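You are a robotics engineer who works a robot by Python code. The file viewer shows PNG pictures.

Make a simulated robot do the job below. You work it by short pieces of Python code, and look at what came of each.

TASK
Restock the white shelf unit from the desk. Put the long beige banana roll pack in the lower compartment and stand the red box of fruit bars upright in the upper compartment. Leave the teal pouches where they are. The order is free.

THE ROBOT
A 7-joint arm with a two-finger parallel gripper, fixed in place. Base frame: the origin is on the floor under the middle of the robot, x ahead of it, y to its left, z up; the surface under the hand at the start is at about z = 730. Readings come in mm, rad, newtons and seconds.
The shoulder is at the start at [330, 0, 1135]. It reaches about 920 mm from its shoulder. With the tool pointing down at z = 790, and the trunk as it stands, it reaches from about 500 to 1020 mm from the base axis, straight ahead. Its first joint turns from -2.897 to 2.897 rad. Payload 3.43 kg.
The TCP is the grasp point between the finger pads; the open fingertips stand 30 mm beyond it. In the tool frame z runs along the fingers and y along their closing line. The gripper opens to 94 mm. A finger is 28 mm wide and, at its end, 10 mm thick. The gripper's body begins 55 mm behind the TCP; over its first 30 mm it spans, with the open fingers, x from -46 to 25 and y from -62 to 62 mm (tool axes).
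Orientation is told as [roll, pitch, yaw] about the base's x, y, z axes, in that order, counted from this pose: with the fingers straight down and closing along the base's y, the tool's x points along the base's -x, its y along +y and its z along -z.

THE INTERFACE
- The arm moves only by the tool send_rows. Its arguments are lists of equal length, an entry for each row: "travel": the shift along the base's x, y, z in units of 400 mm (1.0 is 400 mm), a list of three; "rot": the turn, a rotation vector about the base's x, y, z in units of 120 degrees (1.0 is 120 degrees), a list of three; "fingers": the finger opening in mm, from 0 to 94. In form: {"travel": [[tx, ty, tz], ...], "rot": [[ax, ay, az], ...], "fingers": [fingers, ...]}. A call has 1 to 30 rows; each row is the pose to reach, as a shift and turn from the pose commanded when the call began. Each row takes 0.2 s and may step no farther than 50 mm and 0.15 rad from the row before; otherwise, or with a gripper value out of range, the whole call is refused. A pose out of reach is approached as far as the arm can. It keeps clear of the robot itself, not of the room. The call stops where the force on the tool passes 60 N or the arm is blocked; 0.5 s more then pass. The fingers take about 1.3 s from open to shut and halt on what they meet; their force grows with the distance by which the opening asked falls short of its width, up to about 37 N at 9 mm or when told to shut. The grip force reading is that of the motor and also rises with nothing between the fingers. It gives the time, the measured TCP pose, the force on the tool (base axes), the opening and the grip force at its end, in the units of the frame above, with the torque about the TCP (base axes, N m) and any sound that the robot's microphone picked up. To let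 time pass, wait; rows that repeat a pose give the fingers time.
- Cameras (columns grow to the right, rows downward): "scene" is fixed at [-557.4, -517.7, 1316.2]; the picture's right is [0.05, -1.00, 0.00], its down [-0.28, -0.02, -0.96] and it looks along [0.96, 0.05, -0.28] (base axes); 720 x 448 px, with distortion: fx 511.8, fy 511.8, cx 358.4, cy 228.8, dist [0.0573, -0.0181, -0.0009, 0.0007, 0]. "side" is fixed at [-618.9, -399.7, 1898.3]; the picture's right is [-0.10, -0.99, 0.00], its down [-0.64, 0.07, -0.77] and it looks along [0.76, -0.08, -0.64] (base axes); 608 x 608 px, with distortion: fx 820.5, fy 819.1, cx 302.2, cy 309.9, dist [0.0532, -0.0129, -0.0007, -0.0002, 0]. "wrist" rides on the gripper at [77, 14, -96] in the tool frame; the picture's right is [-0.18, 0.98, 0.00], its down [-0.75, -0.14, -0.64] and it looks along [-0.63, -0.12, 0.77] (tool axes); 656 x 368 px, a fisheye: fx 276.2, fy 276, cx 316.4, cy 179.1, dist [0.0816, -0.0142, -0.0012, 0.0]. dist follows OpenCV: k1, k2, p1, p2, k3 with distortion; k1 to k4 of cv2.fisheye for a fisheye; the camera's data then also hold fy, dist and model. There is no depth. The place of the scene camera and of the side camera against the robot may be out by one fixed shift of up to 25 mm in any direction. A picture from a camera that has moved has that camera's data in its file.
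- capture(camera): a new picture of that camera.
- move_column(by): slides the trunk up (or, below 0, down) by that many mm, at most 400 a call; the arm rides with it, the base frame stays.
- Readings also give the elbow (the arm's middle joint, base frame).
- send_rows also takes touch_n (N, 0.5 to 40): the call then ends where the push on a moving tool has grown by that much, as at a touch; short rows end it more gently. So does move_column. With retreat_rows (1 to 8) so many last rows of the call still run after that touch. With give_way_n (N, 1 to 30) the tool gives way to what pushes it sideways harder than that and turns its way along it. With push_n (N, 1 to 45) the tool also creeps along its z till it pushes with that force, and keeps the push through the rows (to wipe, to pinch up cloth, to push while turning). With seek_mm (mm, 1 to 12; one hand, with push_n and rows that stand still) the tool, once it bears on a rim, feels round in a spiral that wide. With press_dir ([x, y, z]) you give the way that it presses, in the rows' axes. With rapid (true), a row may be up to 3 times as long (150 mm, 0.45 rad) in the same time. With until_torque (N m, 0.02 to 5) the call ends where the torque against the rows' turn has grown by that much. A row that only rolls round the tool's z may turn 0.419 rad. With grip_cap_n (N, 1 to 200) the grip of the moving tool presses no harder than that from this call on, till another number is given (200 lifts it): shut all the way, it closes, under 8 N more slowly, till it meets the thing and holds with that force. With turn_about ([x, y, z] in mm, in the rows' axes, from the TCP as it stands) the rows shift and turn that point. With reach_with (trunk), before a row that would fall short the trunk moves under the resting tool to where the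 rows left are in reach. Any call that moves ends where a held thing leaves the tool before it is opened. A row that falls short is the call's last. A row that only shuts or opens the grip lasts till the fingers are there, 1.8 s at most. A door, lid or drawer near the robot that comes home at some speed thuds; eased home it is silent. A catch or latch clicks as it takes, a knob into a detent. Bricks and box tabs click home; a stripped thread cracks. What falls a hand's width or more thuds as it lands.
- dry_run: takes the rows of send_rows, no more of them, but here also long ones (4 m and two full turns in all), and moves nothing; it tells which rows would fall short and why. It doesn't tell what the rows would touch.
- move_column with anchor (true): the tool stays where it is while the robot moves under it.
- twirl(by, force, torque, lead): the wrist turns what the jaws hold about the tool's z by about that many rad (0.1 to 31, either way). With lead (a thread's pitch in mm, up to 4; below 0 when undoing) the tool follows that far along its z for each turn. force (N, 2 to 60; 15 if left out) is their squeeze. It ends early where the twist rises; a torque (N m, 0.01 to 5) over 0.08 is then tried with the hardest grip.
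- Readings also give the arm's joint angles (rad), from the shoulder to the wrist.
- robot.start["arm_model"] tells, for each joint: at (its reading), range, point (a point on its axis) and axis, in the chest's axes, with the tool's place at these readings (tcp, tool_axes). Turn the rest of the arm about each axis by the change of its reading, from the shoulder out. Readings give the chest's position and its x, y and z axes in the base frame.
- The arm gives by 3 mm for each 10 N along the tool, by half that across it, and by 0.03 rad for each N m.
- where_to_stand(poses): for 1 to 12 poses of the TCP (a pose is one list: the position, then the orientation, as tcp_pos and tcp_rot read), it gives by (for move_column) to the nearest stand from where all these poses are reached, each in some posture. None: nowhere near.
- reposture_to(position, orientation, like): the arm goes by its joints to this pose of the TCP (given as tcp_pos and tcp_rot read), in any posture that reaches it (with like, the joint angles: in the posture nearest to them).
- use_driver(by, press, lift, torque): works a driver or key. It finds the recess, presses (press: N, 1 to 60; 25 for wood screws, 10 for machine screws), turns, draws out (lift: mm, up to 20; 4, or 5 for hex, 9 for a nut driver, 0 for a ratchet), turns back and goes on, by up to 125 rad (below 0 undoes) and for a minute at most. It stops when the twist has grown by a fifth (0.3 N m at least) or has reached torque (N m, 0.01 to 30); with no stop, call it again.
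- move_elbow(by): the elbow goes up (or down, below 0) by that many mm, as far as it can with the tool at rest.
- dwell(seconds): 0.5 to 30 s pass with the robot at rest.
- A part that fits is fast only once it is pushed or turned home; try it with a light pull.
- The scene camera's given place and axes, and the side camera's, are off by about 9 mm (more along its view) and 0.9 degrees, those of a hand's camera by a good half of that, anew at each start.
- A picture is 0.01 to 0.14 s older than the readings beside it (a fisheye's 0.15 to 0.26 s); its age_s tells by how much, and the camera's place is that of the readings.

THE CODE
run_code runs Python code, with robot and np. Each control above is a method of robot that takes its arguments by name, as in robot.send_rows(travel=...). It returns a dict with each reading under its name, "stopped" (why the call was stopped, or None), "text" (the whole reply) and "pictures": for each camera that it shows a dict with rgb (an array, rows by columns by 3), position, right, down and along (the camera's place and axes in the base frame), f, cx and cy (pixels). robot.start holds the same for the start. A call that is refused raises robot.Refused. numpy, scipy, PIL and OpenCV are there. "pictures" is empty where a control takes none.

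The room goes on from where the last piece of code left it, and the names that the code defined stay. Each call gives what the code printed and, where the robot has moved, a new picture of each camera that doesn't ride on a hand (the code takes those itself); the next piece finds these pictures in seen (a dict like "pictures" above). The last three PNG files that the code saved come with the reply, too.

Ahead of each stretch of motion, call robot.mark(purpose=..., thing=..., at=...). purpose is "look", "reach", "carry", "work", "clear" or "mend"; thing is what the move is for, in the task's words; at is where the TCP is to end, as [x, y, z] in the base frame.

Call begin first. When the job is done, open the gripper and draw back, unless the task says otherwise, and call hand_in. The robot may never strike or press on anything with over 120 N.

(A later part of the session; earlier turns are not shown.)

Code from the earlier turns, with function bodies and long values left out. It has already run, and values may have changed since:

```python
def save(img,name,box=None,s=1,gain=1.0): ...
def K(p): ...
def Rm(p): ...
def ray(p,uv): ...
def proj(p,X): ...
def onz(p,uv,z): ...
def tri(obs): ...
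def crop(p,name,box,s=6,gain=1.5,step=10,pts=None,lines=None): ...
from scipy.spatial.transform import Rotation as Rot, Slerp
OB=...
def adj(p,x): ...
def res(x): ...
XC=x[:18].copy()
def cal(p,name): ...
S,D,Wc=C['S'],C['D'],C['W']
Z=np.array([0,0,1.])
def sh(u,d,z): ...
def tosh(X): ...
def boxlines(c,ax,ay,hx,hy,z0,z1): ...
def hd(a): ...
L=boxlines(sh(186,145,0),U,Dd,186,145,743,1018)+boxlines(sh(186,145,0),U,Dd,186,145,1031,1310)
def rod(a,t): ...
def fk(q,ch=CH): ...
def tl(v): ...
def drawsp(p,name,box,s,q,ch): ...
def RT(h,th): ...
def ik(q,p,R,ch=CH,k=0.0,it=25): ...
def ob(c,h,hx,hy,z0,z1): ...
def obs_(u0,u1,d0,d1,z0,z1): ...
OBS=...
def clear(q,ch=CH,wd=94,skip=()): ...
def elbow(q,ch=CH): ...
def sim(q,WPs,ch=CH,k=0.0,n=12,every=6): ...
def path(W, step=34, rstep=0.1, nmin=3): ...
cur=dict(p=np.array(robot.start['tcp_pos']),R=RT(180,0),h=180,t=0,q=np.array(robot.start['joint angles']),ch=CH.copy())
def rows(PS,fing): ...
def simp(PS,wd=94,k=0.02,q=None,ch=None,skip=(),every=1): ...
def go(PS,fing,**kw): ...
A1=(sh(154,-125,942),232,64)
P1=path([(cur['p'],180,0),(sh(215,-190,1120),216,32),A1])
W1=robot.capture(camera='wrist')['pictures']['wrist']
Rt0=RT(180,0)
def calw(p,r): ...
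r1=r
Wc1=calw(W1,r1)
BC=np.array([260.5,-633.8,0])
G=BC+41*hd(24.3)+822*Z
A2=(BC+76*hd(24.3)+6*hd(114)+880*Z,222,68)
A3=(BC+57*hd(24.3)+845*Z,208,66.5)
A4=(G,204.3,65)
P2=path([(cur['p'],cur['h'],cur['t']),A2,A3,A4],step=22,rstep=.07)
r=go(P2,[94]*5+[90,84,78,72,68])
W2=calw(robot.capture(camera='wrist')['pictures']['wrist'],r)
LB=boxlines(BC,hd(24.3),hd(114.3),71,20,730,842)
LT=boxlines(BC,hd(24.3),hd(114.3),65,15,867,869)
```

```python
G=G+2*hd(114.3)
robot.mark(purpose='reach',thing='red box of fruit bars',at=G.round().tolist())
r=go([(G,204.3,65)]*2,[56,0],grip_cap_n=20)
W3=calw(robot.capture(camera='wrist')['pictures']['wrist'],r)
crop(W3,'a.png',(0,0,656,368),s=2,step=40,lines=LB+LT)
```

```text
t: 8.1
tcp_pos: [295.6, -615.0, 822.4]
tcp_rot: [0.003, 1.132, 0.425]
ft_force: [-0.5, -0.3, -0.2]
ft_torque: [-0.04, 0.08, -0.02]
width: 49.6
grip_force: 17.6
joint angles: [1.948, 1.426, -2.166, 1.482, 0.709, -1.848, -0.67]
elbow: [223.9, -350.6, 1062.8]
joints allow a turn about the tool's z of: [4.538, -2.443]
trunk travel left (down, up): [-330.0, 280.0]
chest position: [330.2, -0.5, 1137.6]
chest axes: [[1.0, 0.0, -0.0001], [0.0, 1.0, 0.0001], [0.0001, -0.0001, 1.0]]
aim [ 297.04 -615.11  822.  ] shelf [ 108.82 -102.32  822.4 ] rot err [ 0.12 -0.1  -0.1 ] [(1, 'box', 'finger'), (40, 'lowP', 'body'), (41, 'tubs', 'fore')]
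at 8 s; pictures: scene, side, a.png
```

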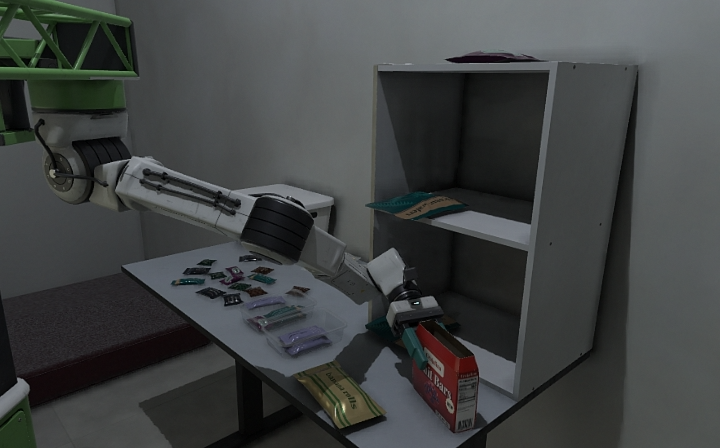

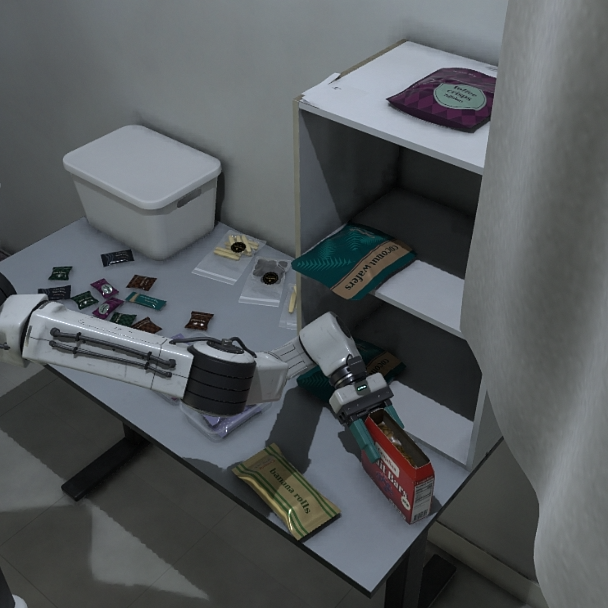

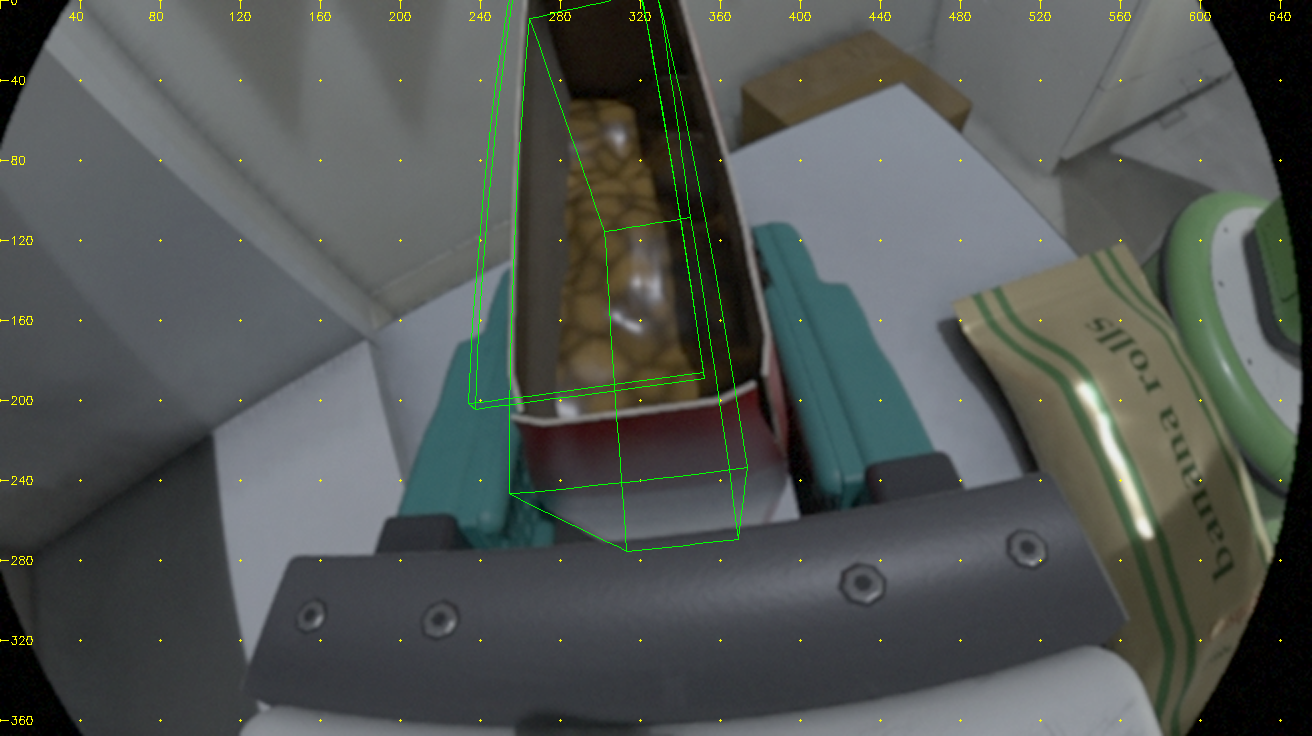

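```python
PL=sh(102,72,1031+92)
robot.mark(purpose='carry',thing='red box of fruit bars',at=PL.round().tolist())
P3=path([(cur['p'],204.3,65),(G+22*Z,206,65),(sh(110,-114,870),224,65)],step=22,rstep=.09)
simp(P3,k=0,wd=50,skip=('box',))
r=go(P3,0)
W4=calw(robot.capture(camera='wrist')['pictures']['wrist'],r); r4=r
crop(W4,'a.png',(0,0,656,368),s=2,step=40)
```

```text
0 [ 110. -101.  830.] 205 65 [ 1.95  1.44 -2.16  1.5   0.71 -1.86 -0.67] e0 [(45, 'left', 'wrist'), (45, 'lowP', 'body'), (46, 'tubs', 'fore')]
1 [ 110. -101.  843.] 206 65 [ 1.97  1.46 -2.16  1.54  0.7  -1.86 -0.68] e0 [(46, 'left', 'wrist'), (47, 'mid', 'wrist'), (49, 'upP', 'wrist')]
2 [ 110. -102.  853.] 208 65 [ 1.99  1.49 -2.16  1.6   0.68 -1.85 -0.7 ] e0 [(38, 'upP', 'wrist'), (42, 'mid', 'wrist'), (47, 'left', 'wrist')]
3 [ 110. -105.  862.] 212 65 [ 2.03  1.52 -2.17  1.67  0.65 -1.82 -0.71] e0 [(32, 'upP', 'wrist'), (44, 'mid', 'wrist'), (53, 'left', 'wrist')]
4 [ 110. -109.  868.] 218 65 [ 2.07  1.55 -2.2   1.75  0.59 -1.77 -0.73] e0 [(35, 'upP', 'wrist'), (56, 'mid', 'wrist'), (65, 'left', 'wrist')]
5 [ 110. -112.  870.] 222 65 [ 2.11  1.58 -2.22  1.8   0.54 -1.73 -0.74] e0 [(43, 'upP', 'wrist'), (69, 'mid', 'wrist'), (77, 'left', 'wrist')]
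6 [ 110. -114.  870.] 224 65 [ 2.12  1.59 -2.24  1.83  0.51 -1.7  -0.75] e0 [(49, 'upP', 'wrist'), (77, 'lowP', 'body'), (77, 'mid', 'wrist')]
t: 9.7
tcp_pos: [287.8, -605.2, 869.4]
tcp_rot: [0.001, 1.13, 0.767]
ft_force: [0.1, 0.3, -2.1]
ft_torque: [0.07, -0.04, 0.03]
width: 49.4
grip_force: 17.3
joint angles: [2.121, 1.588, -2.241, 1.826, 0.515, -1.698, -0.745]
elbow: [161.2, -330.1, 1122.4]
joints allow a turn about the tool's z of: [4.887, -2.443]
trunk travel left (down, up): [-330.0, 280.0]
chest position: [329.7, -0.1, 1137.8]
chest axes: [[1.0, 0.0, -0.0001], [0.0, 1.0, 0.0001], [0.0001, -0.0001, 1.0]]
aim [ 288.17 -605.91  870.  ] shelf [ 110.24 -114.76  869.4 ] rot err [ 0.2  -0.17 -0.11] [(-14, 'box', 'finger'), (50, 'upP', 'wrist'), (76, 'lowP', 'body')]
at 10 s; pictures: scene, side, a.png
```

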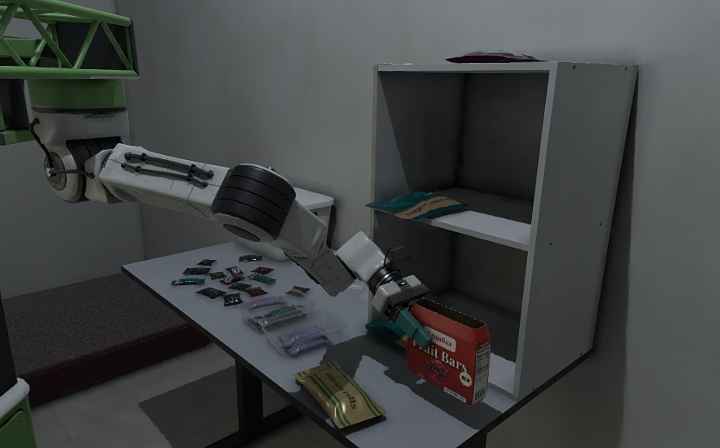

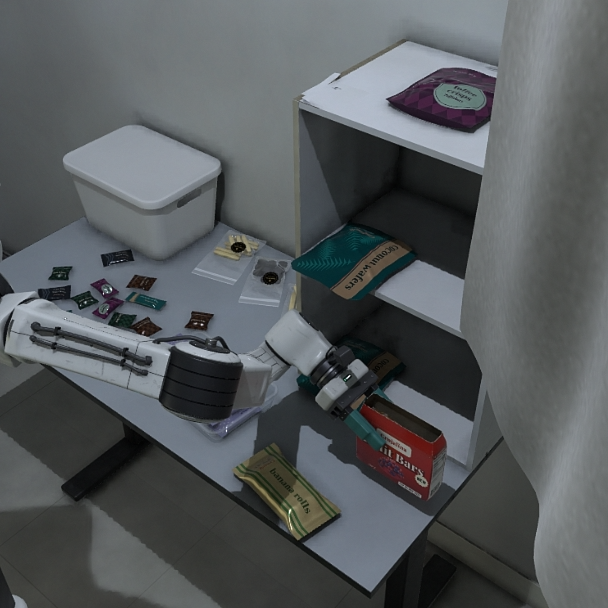

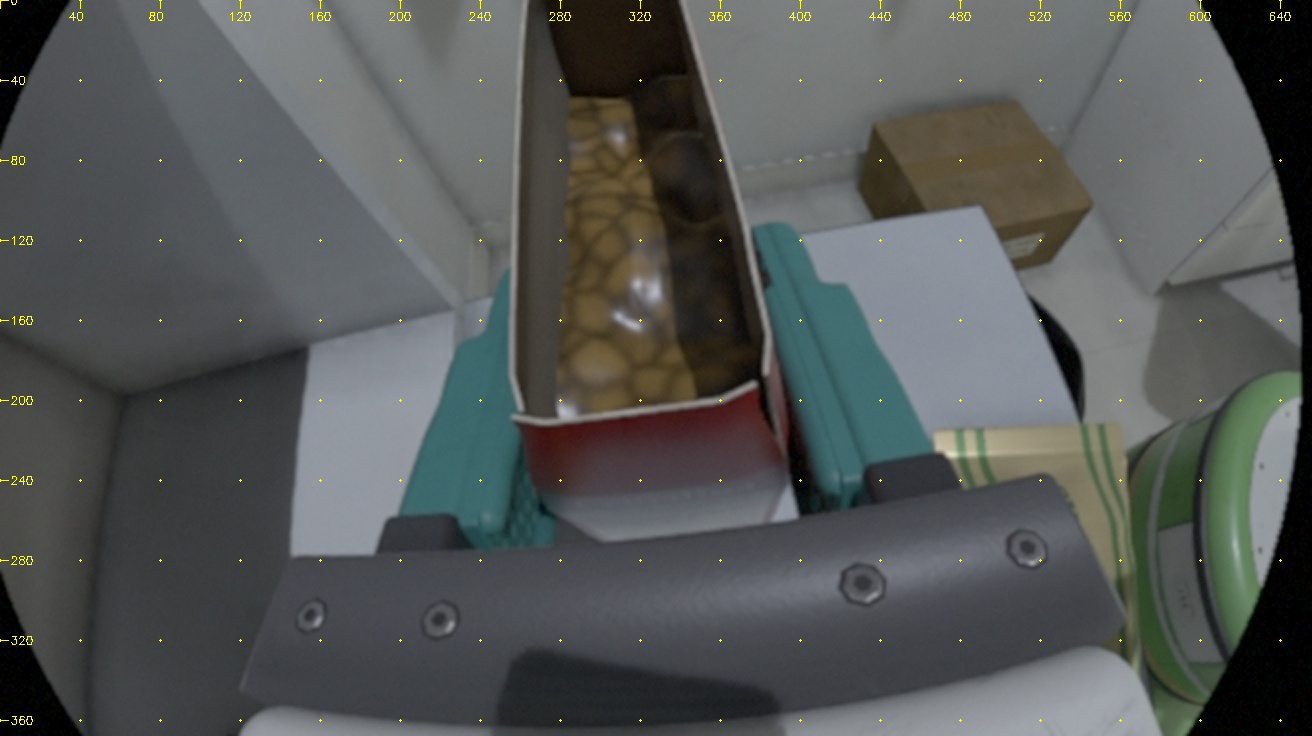

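```python
def heldclear(p,h,pts,skip=('box',)):
    X=np.array([p+a*hd(h)+b*hd(h+90)+c*Z for a,b,c in pts]);out=[]
    for k,(c,R,hh) in OBS.items():
        if k in skip: continue
        a=np.abs((X-c)@R)-hh; d=np.linalg.norm(np.maximum(a,0),axis=1)+np.minimum(a.max(1),0); out.append((round(d.min()),k))
    return sorted(out)[:2]
BP=[(a,b,c) for a in np.linspace(-32,114,12) for b in(-25,25) for c in np.linspace(-93,48,15)]
P4=path([(cur['p'],cur['h'],65),(sh(112,-140,925),255,65),(sh(110,-156,1030),285,65),(sh(107,-148,1130),303,65),(sh(104,-80,1149),311,65),(sh(102,-20,1146),314,65)],step=34,rstep=.115)
simp(P4,k=0,wd=50,skip=('box',))
print([heldclear(p,h,BP) for p,h,t in P4])
print(robot.dry_run(**rows(P4,0))['text'])
```

```text
0 [ 110. -116.  872.] 226 65 [ 2.14  1.6  -2.25  1.85  0.48 -1.67 -0.75] e0 [(54, 'upP', 'wrist'), (79, 'lowP', 'body'), (83, 'mid', 'wrist')]
1 [ 111. -120.  877.] 230 65 [ 2.17  1.63 -2.27  1.9   0.43 -1.63 -0.77] e0 [(65, 'upP', 'wrist'), (85, 'lowP', 'body'), (89, 'tubs', 'fore')]
2 [ 111. -126.  886.] 236 65 [ 2.23  1.67 -2.3   1.97  0.35 -1.54 -0.79] e0 [(83, 'upP', 'wrist'), (98, 'lowP', 'body'), (99, 'tubs', 'fore')]
3 [ 112. -131.  898.] 243 65 [ 2.28  1.72 -2.32  2.02  0.26 -1.45 -0.81] e0 [(87, 'upP', 'body'), (110, 'mid', 'body'), (112, 'tubs', 'fore')]
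4 [ 112. -136.  911.] 249 65 [ 2.34  1.77 -2.33  2.07  0.18 -1.34 -0.84] e0 [(86, 'upP', 'body'), (112, 'mid', 'body'), (127, 'pack', 'body')]
5 [ 112. -140.  925.] 255 65 [ 2.4   1.82 -2.33  2.1   0.1  -1.22 -0.86] e0 [(89, 'upP', 'body'), (115, 'mid', 'body'), (137, 'right', 'finger')]
6 [ 112. -144.  942.] 261 65 [ 2.47  1.86 -2.32  2.12  0.02 -1.09 -0.88] e0 [(89, 'upP', 'body'), (121, 'mid', 'body'), (143, 'right', 'finger')]
7 [ 111. -149.  962.] 268 65 [ 2.54  1.91 -2.3   2.13 -0.06 -0.94 -0.89] e0 [(93, 'upP', 'body'), (115, 'mid', 'finger'), (149, 'right', 'finger')]
8 [ 111. -153.  985.] 274 65 [ 2.62  1.95 -2.25  2.12 -0.14 -0.77 -0.9 ] e0 [(102, 'upP', 'body'), (110, 'mid', 'finger'), (155, 'right', 'finger')]
9 [ 110. -155. 1009.] 280 65 [ 2.69  1.98 -2.19  2.1  -0.2  -0.6  -0.91] e0 [(108, 'mid', 'finger'), (110, 'upP', 'finger'), (159, 'right', 'finger')]
10 [ 110. -156. 1036.] 286 65 [ 2.75  1.99 -2.12  2.06 -0.26 -0.42 -0.92] e0 [(108, 'upP', 'finger'), (110, 'mid', 'finger'), (157, 'right', 'finger')]
11 [ 110. -155. 1071.] 292 65 [ 2.81  2.   -2.02  2.   -0.29 -0.22 -0.93] e0 [(105, 'upP', 'finger'), (118, 'mid', 'finger'), (152, 'right', 'finger')]
12 [ 108. -152. 1108.] 298 65 [ 2.84  1.99 -1.92  1.93 -0.29 -0.02 -0.96] e0 [(108, 'upP', 'finger'), (132, 'mid', 'finger'), (146, 'right', 'finger')]
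13 [ 107. -148. 1131.] 303 65 [ 2.85  1.97 -1.85  1.86 -0.29  0.13 -1.  ] e0 [(112, 'upP', 'finger'), (139, 'right', 'finger'), (141, 'mid', 'finger')]
14 [ 105. -122. 1143.] 307 65 [ 2.78  1.96 -1.83  1.77 -0.27  0.22 -1.03] e0 [(102, 'upP', 'finger'), (115, 'right', 'finger'), (130, 'mid', 'finger')]
15 [ 104.  -84. 1149.] 311 65 [ 2.67  1.94 -1.84  1.66 -0.25  0.28 -1.05] e0 [(86, 'right', 'finger'), (92, 'upP', 'finger'), (110, 'mid', 'finger')]
16 [ 103.  -52. 1149.] 313 65 [ 2.58  1.93 -1.86  1.57 -0.24  0.32 -1.06] e0 [(70, 'right', 'finger'), (90, 'upP', 'finger'), (96, 'top', 'cam')]
17 [ 102.  -31. 1147.] 314 65 [ 2.52  1.91 -1.87  1.5  -0.23  0.34 -1.07] e0 [(67, 'right', 'finger'), (76, 'top', 'cam'), (89, 'upP', 'finger')]
18 [ 102.  -20. 1146.] 314 65 [ 2.49  1.91 -1.88  1.47 -0.22  0.35 -1.07] e0 [(64, 'right', 'finger'), (67, 'top', 'cam'), (86, 'upP', 'body')]
[[(49, 'desk'), (71, 'pack')], [(54, 'desk'), (67, 'pack')], [(63, 'desk'), (63, 'pack')], [(63, 'pack'), (73, 'right')], [(68, 'pack'), (69, 'right')], [(67, 'right'), (76, 'mid')], [(63, 'mid'), (66, 'right')], [(54, 'mid'), (69, 'right')], [(50, 'mid'), (74, 'right')], [(47, 'mid'), (80, 'right')], [(44, 'mid'), (76, 'right')], [(40, 'mid'), (73, 'right')], [(36, 'mid'), (72, 'right')], [(32, 'mid'), (72, 'right')], [(20, 'mid'), (67, 'right')], [(25, 'mid'), (71, 'right')], [(25, 'mid'), (74, 'right')], [(23, 'mid'), (75, 'right')], [(22, 'mid'), (75, 'right')]]
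would fall short: row 18, 19 (row 18: joint 7 at its end (1 is at the shoulder); short by 18.0 mm and 0.017 rad; another posture of the arm reaches the last pose; with reach_with the robot looks for a place from which the rows are in reach)
at 10 s; pictures: scene, side
```

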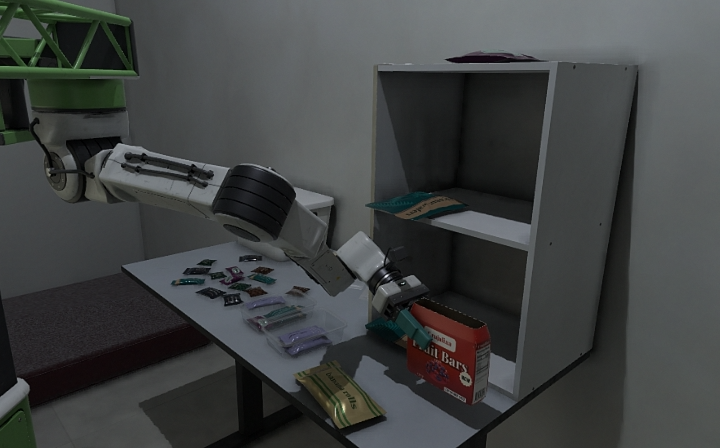

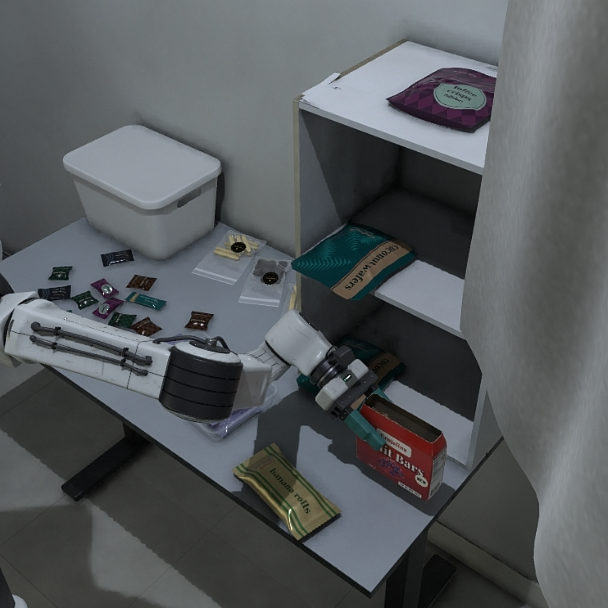

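```python
def carry(hs,u=108):
    return path([(cur['p'],cur['h'],65),(sh(114,-130,925),hs[0],65),(sh(118,-140,1030),hs[1],65),(sh(120,-132,1130),hs[2],65),(sh(116,-70,1149),hs[3],65),(sh(110,0,1146),hs[4],65),(sh(u,72,1136),hs[5],65)],step=34,rstep=.115)
for hs in [(243,262,278,292,304,315),(243,262,276,288,298,308),(243,260,274,286,295,300),(248,270,288,302,311,315)]:
    PP=carry(hs);print(hs,len(PP));simp(PP,k=0,wd=50,skip=('box',),every=3)
    print(min(heldclear(p,h,BP)[0] for p,h,t in PP[:-3]))
    print(robot.dry_run(**rows(PP,0))['text'])
```

```text
(243, 262, 278, 292, 304, 315) 18
0 [ 110. -116.  874.] 226 65 [ 2.14  1.61 -2.25  1.86  0.49 -1.68 -0.75] e0 [(53, 'upP', 'wrist'), (81, 'lowP', 'body'), (83, 'mid', 'wrist')]
3 [ 114. -130.  925.] 243 65 [ 2.3   1.77 -2.27  2.07  0.3  -1.45 -0.84] e0 [(67, 'upP', 'body'), (95, 'mid', 'body'), (127, 'right', 'finger')]
6 [ 118. -140. 1021.] 260 65 [ 2.52  2.   -2.16  2.21  0.21 -1.08 -0.97] e0 [(73, 'upP', 'body'), (92, 'mid', 'finger'), (145, 'right', 'finger')]
9 [ 120. -134. 1124.] 276 65 [ 2.72  2.16 -1.95  2.18  0.27 -0.63 -1.13] e0 [(96, 'upP', 'finger'), (116, 'mid', 'finger'), (147, 'right', 'finger')]
12 [ 115.  -57. 1149.] 294 65 [ 2.59  2.11 -1.95  1.9   0.28 -0.22 -1.29] e0 [(81, 'right', 'finger'), (85, 'upP', 'body'), (96, 'mid', 'finger')]
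15 [ 108.   40. 1142.] 310 65 [ 2.31  2.02 -2.07  1.49  0.32  0.16 -1.43] e0 [(30, 'top', 'cam'), (49, 'right', 'body'), (63, 'upP', 'body')]
17 [ 108.   72. 1136.] 315 65 [ 2.2   1.98 -2.13  1.33  0.33  0.3  -1.46] e0 [(32, 'top', 'cam'), (45, 'right', 'body'), (61, 'upP', 'body')]
(19, 'mid')
every row is in reach
(243, 262, 276, 288, 298, 308) 18
0 [ 110. -116.  874.] 226 65 [ 2.14  1.61 -2.25  1.86  0.49 -1.68 -0.75] e0 [(53, 'upP', 'wrist'), (81, 'lowP', 'body'), (83, 'mid', 'wrist')]
3 [ 114. -130.  924.] 243 65 [ 2.3   1.76 -2.27  2.06  0.31 -1.46 -0.84] e0 [(67, 'upP', 'body'), (95, 'mid', 'body'), (127, 'right', 'finger')]
6 [ 118. -140. 1018.] 260 65 [ 2.52  1.99 -2.16  2.21  0.21 -1.09 -0.97] e0 [(72, 'upP', 'body'), (92, 'mid', 'finger'), (144, 'right', 'finger')]
9 [ 119. -134. 1120.] 274 65 [ 2.7   2.16 -1.95  2.2   0.29 -0.69 -1.12] e0 [(97, 'upP', 'finger'), (115, 'mid', 'finger'), (149, 'right', 'finger')]
12 [ 115.  -55. 1149.] 290 65 [ 2.57  2.13 -1.95  1.93  0.33 -0.32 -1.29] e0 [(80, 'right', 'finger'), (80, 'upP', 'body'), (95, 'mid', 'finger')]
15 [ 108.   40. 1141.] 304 65 [ 2.31  2.05 -2.07  1.57  0.39 -0.   -1.43] e0 [(31, 'top', 'cam'), (55, 'right', 'body'), (60, 'upP', 'body')]
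17 [ 108.   72. 1136.] 308 65 [ 2.21  2.02 -2.12  1.43  0.41  0.11 -1.46] e0 [(32, 'top', 'cam'), (50, 'right', 'body'), (57, 'upP', 'body')]
(21, 'mid')
every row is in reach
(243, 260, 274, 286, 295, 300) 18
0 [ 110. -116.  874.] 226 65 [ 2.14  1.61 -2.25  1.86  0.49 -1.67 -0.75] e0 [(53, 'upP', 'wrist'), (81, 'lowP', 'body'), (83, 'mid', 'wrist')]
3 [ 114. -130.  924.] 243 65 [ 2.3   1.76 -2.27  2.06  0.31 -1.46 -0.84] e0 [(67, 'upP', 'body'), (95, 'mid', 'body'), (127, 'right', 'finger')]
6 [ 118. -140. 1018.] 258 65 [ 2.5   1.99 -2.16  2.21  0.24 -1.13 -0.96] e0 [(70, 'upP', 'body'), (92, 'mid', 'finger'), (143, 'right', 'finger')]
9 [ 119. -134. 1120.] 272 65 [ 2.69  2.16 -1.95  2.21  0.33 -0.74 -1.12] e0 [(97, 'upP', 'finger'), (114, 'mid', 'finger'), (148, 'right', 'finger')]
12 [ 115.  -55. 1149.] 288 65 [ 2.57  2.13 -1.94  1.95  0.37 -0.37 -1.3 ] e0 [(77, 'upP', 'body'), (80, 'right', 'finger'), (95, 'mid', 'finger')]
15 [ 108.   40. 1141.] 298 65 [ 2.31  2.06 -2.06  1.63  0.43 -0.14 -1.42] e0 [(31, 'top', 'cam'), (58, 'upP', 'body'), (61, 'right', 'body')]
17 [ 108.   72. 1136.] 300 65 [ 2.21  2.04 -2.11  1.52  0.46 -0.09 -1.44] e0 [(32, 'top', 'cam'), (53, 'upP', 'body'), (57, 'right', 'body')]
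(21, 'mid')
every row is in reach
(248, 270, 288, 302, 311, 315) 19
0 [ 110. -116.  872.] 226 65 [ 2.14  1.6  -2.25  1.85  0.49 -1.67 -0.75] e0 [(54, 'upP', 'wrist'), (79, 'lowP', 'body'), (83, 'mid', 'wrist')]
3 [ 113. -127.  910.] 243 65 [ 2.28  1.74 -2.3   2.04  0.28 -1.45 -0.83] e0 [(76, 'upP', 'body'), (101, 'mid', 'body'), (122, 'tubs', 'fore')]
6 [ 117. -138.  987.] 262 65 [ 2.49  1.94 -2.23  2.17  0.11 -1.07 -0.93] e0 [(72, 'upP', 'body'), (95, 'mid', 'finger'), (143, 'right', 'finger')]
9 [ 119. -137. 1093.] 280 65 [ 2.71  2.13 -2.04  2.15  0.06 -0.54 -1.02] e0 [(93, 'upP', 'finger'), (106, 'mid', 'finger'), (148, 'right', 'finger')]
12 [ 118.  -90. 1147.] 299 65 [ 2.69  2.1  -1.93  1.9   0.04 -0.07 -1.14] e0 [(85, 'upP', 'finger'), (101, 'right', 'finger'), (109, 'mid', 'finger')]
15 [ 110.    8. 1145.] 312 65 [ 2.41  1.99 -1.99  1.52  0.07  0.22 -1.25] e0 [(46, 'top', 'cam'), (60, 'right', 'body'), (68, 'upP', 'body')]
18 [ 108.   72. 1136.] 315 65 [ 2.21  1.93 -2.06  1.28  0.1   0.33 -1.28] e0 [(32, 'top', 'cam'), (45, 'right', 'body'), (61, 'upP', 'body')]
(16, 'mid')
every row is in reach
at 10 s; pictures: scene, side
```

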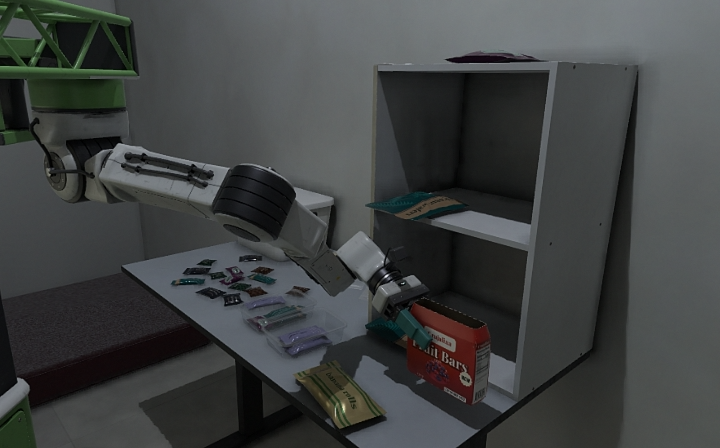

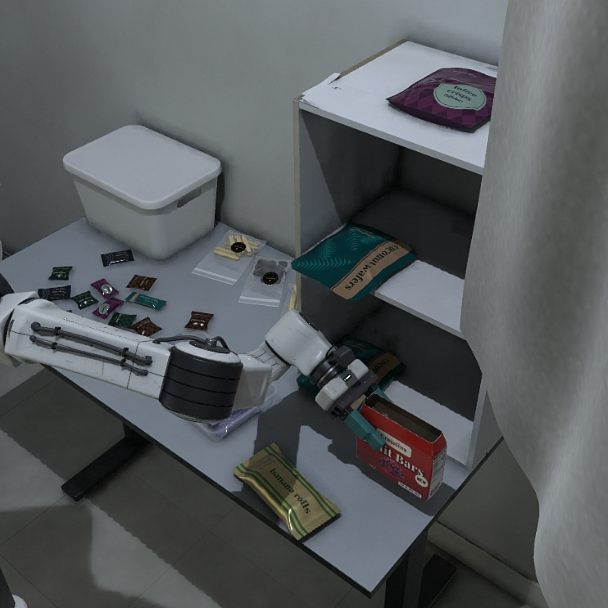

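```python
PL=sh(106,72,1031+92)
robot.mark(purpose='carry',thing='red box of fruit bars',at=PL.round().tolist())
P4=path([(cur['p'],cur['h'],65),(sh(114,-131,925),243,65),(sh(118,-142,1030),262,65),(sh(120,-134,1132),277,65),(sh(116,-78,1150),289,65)],step=34,rstep=.115)
P5=path([P4[-1],(sh(110,0,1146),302,65),(sh(106,72,1135),313,65)],step=30,rstep=.1)
txt=robot.dry_run(**rows(P4+P5,0))['text'];print(txt,min(heldclear(p,h,BP)[0] for p,h,t in P4))
if txt.startswith('every'):
    r=go(P4,0);r5=r
    W5p=calw(robot.capture(camera='wrist')['pictures']['wrist'],r)
    crop(W5p,'a.png',(0,0,656,368),s=2,step=40,lines=L)
    p=np.array(r['tcp_pos'])
    crop(cal(robot.capture(camera='scene')['pictures']['scene'],'scene'),'b.png',(280,40,580,280),s=4,step=40,lines=boxlines(p+41*hd(cur['h']),hd(cur['h']),hd(cur['h']+90),71,20,-92,20))
```

```text
every row is in reach (21, 'mid')
t: 12.7
tcp_pos: [317.8, -628.1, 1150.3]
tcp_rot: [0.011, 1.134, 1.911]
ft_force: [0.8, -1.0, -1.5]
ft_torque: [0.08, 0.0, -0.02]
width: 49.4
grip_force: 17.2
joint angles: [2.667, 1.948, -1.723, 2.044, 0.646, -0.529, -1.74]
elbow: [39.3, -193.2, 1265.6]
joints allow a turn about the tool's z of: [6.283, -0.698]
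trunk travel left (down, up): [-330.0, 280.0]
chest position: [330.0, 0.2, 1136.2]
chest axes: [[1.0, 0.0, -0.0001], [0.0, 1.0, 0.0002], [0.0001, -0.0002, 1.0]]
aim [ 317.87 -627.12 1150.  ] shelf [ 115.26  -77.36 1150.3 ] rot err [-0.06  0.26 -0.08] [(91, 'upP', 'finger'), (95, 'right', 'finger'), (105, 'mid', 'finger')]
at 13 s; pictures: scene, side, a.png, b.png
```

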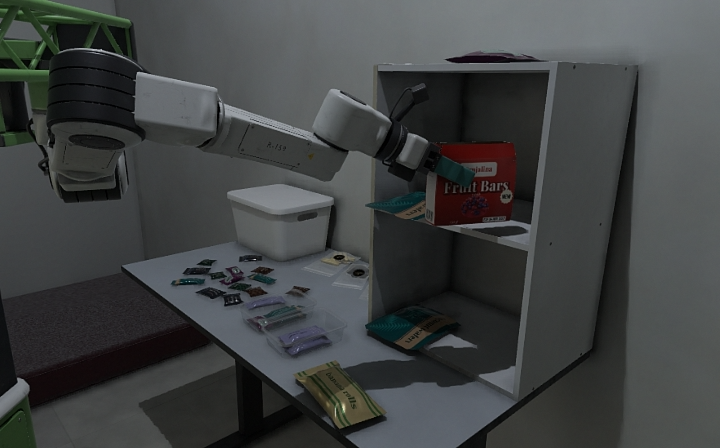

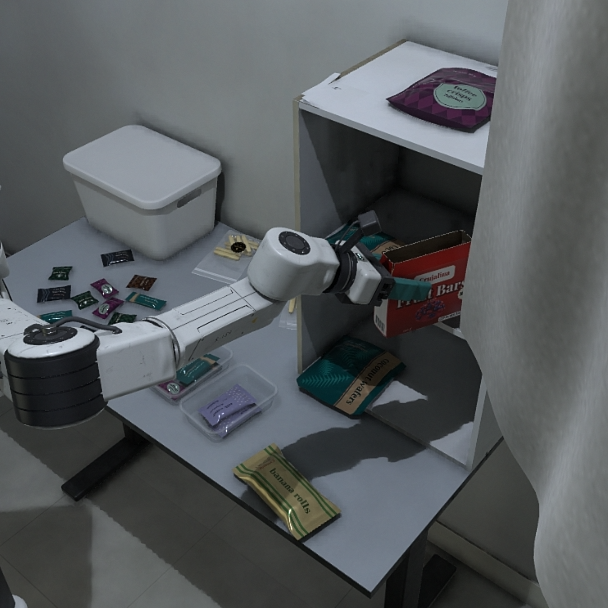

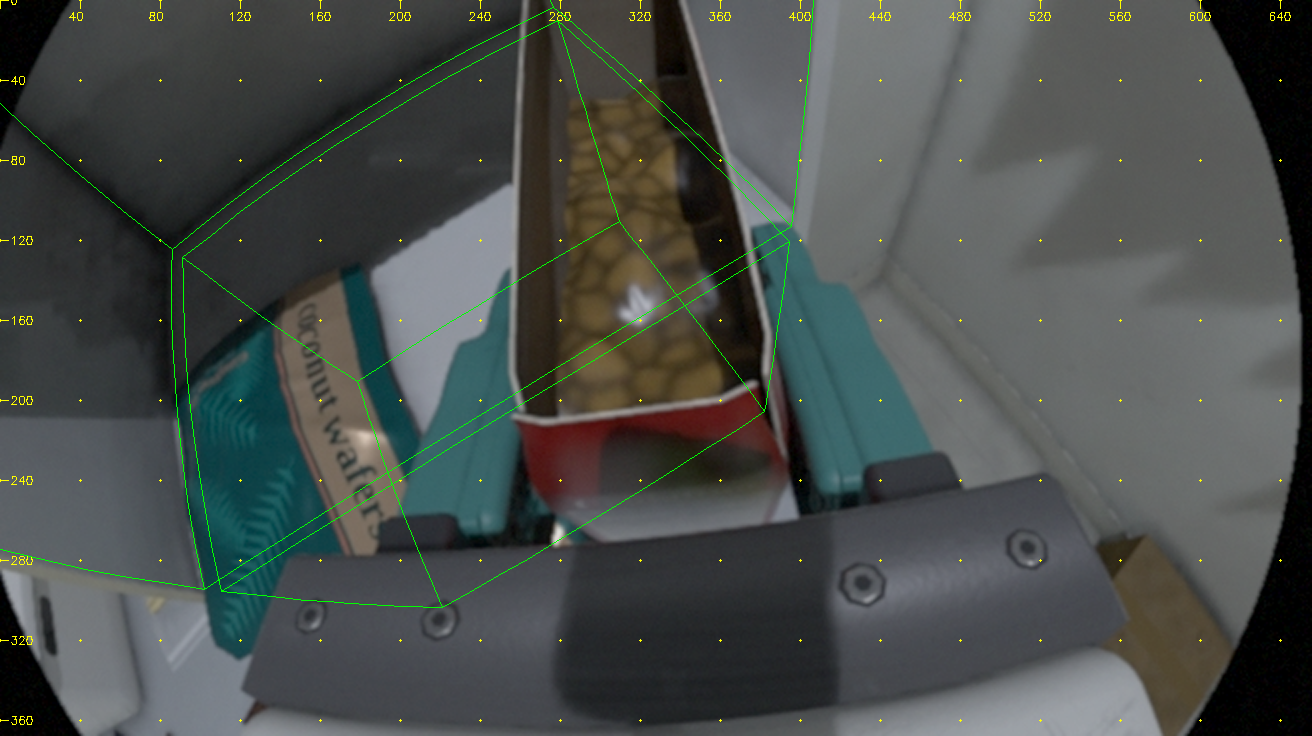

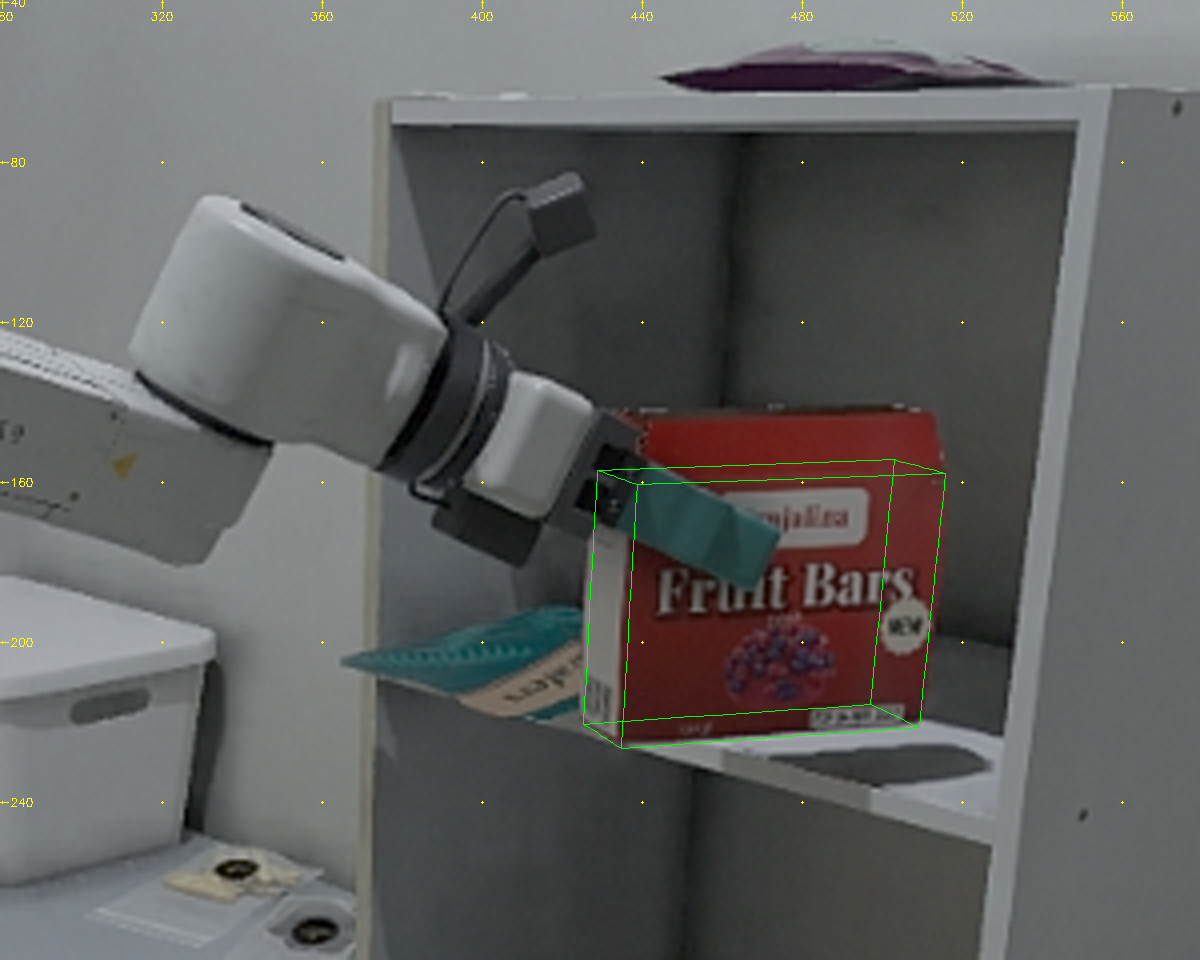

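```python
P5=path([(cur['p'],cur['h'],65),(sh(110,0,1146),302,65),(sh(106,74,1133),312,65)],step=30,rstep=.1)
q=simp(P5,k=0,wd=50,skip=('box',));print([heldclear(p,h,BP) for p,h,t in P5])
PD=[(sh(106,74,z),312,65) for z in (1128,1124,1120,1117)]
PB=path([(sh(106,74,1123),312,65),(sh(110,0,1135),311,65),(sh(120,-90,1140),300,62)])
print(robot.dry_run(**rows(P5+PD+PB,0))['text'])
```

```text
0 [ 115.  -69. 1150.] 291 65 [ 2.65  1.94 -1.73  2.02  0.65 -0.5  -1.76] e0 [(88, 'right', 'finger'), (89, 'upP', 'finger'), (100, 'mid', 'finger')]
1 [ 114.  -52. 1149.] 294 65 [ 2.61  1.95 -1.76  1.96  0.69 -0.42 -1.8 ] e0 [(77, 'right', 'finger'), (82, 'upP', 'body'), (95, 'mid', 'finger')]
2 [ 112.  -27. 1148.] 298 65 [ 2.54  1.97 -1.8   1.88  0.75 -0.32 -1.87] e0 [(69, 'right', 'finger'), (71, 'upP', 'body'), (74, 'top', 'cam')]
3 [ 110.   -2. 1146.] 302 65 [ 2.46  2.   -1.87  1.79  0.82 -0.2  -1.93] e0 [(53, 'top', 'cam'), (64, 'upP', 'body'), (68, 'right', 'finger')]
4 [ 109.   24. 1143.] 305 65 [ 2.38  2.04 -1.96  1.69  0.9  -0.08 -1.98] e0 [(37, 'top', 'cam'), (59, 'right', 'body'), (62, 'upP', 'body')]
5 [ 107.   49. 1139.] 309 65 [ 2.27  2.08 -2.09  1.59  0.97  0.06 -2.  ] e0 [(31, 'top', 'cam'), (49, 'right', 'body'), (60, 'upP', 'body')]
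6 [ 106.   66. 1135.] 311 65 [ 2.19  2.1  -2.2   1.51  1.    0.16 -1.99] e0 [(33, 'top', 'cam'), (46, 'right', 'body'), (59, 'upP', 'body')]
7 [ 106.   74. 1133.] 312 65 [ 2.15  2.11 -2.25  1.47  1.    0.21 -1.98] e0 [(35, 'top', 'cam'), (45, 'right', 'body'), (58, 'upP', 'body')]
[[(26, 'mid'), (45, 'right')], [(25, 'mid'), (49, 'right')], [(24, 'mid'), (54, 'right')], [(22, 'mid'), (60, 'right')], [(19, 'mid'), (65, 'right')], [(15, 'mid'), (70, 'right')], [(11, 'mid'), (73, 'right')], [(9, 'mid'), (75, 'right')]]
every row is in reach
at 13 s; pictures: scene, side
```

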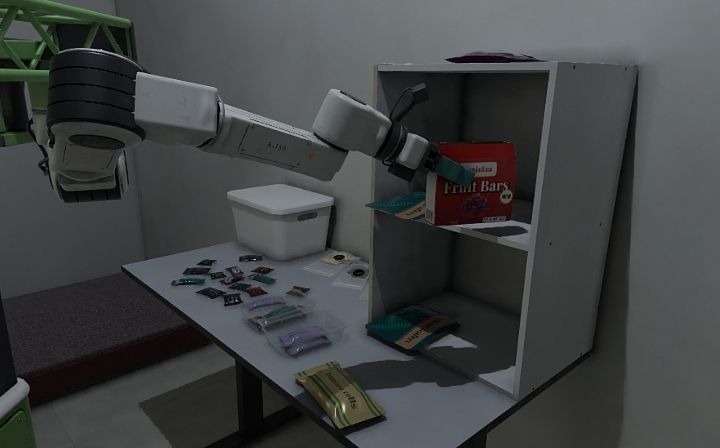

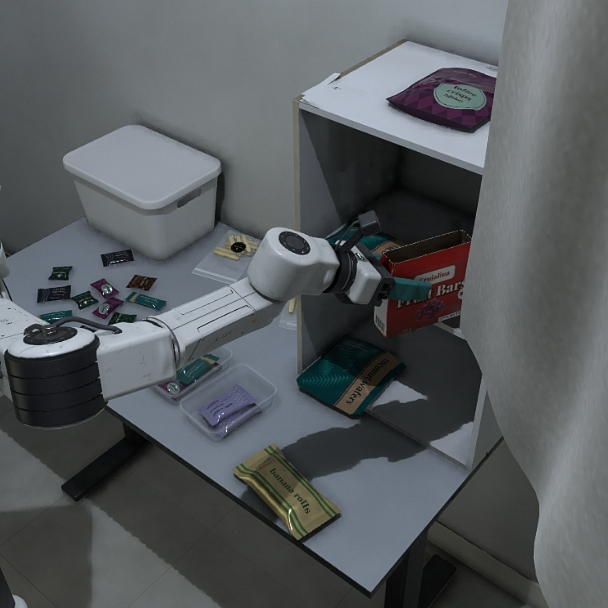

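```python
robot.mark(purpose='carry',thing='red box of fruit bars',at=sh(106,74,1123).round().tolist())
r=go(P5,0)
if r['stopped'] is None and np.linalg.norm(np.array(r['tcp_pos'])-cur['p'])<4:
    r=go([(sh(106,74,z),312,65) for z in (1129,1126,1124,1122,1120,1118,1116)],0,touch_n=2.5)
W6=calw(robot.capture(camera='wrist')['pictures']['wrist'],r)
crop(W6,'a.png',(0,0,656,368),s=2,step=40)
crop(cal(robot.capture(camera='scene')['pictures']['scene'],'scene'),'b.png',(300,40,600,280),s=4,step=40)
```

```text
t: 14.7
tcp_pos: [418.8, -743.3, 1134.3]
tcp_rot: [0.002, 1.135, 2.304]
ft_force: [0.3, 0.2, -2.6]
ft_torque: [0.07, 0.07, -0.03]
width: 49.4
grip_force: 17.3
joint angles: [2.149, 2.101, -2.246, 1.461, 0.955, 0.209, -1.932]
elbow: [172.7, -293.9, 1301.7]
joints allow a turn about the tool's z of: [0.0, -2.443]
trunk travel left (down, up): [-330.0, 280.0]
chest position: [330.0, 0.3, 1136.2]
chest axes: [[1.0, 0.0, -0.0001], [0.0, 1.0, 0.0001], [0.0001, -0.0001, 1.0]]
aim [ 418.28 -741.67 1133.  ] shelf [ 105.22   75.52 1134.3 ] rot err [-0.06  0.02 -0.09] [(33, 'top', 'cam'), (44, 'right', 'body'), (60, 'upP', 'body')]
t: 16.9
tcp_pos: [417.8, -741.3, 1116.8]
tcp_rot: [0.002, 1.135, 2.304]
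ft_force: [-0.3, -0.7, 1.6]
ft_torque: [0.1, 0.07, 0.02]
width: 49.4
grip_force: 17.0
joint angles: [2.183, 2.028, -2.18, 1.459, 0.817, 0.166, -1.876]
elbow: [158.1, -296.9, 1282.7]
joints allow a turn about the tool's z of: [0.698, -2.443]
trunk travel left (down, up): [-331.0, 279.0]
chest position: [329.3, -0.6, 1136.2]
chest axes: [[1.0, 0.0, -0.0001], [0.0, 1.0, 0.0001], [0.0001, -0.0001, 1.0]]
stopped in row 7: the force on the tool changed by as much as was asked; the commanded pose now lies on the row's line, as far along as the tool got
aim [ 418.28 -741.67 1116.  ] shelf [ 105.92   73.4  1116.8 ] rot err [-0.06  0.02 -0.09] [(43, 'right', 'body'), (48, 'upP', 'body'), (51, 'top', 'cam')]
at 17 s; pictures: scene, side, a.png, b.png
```

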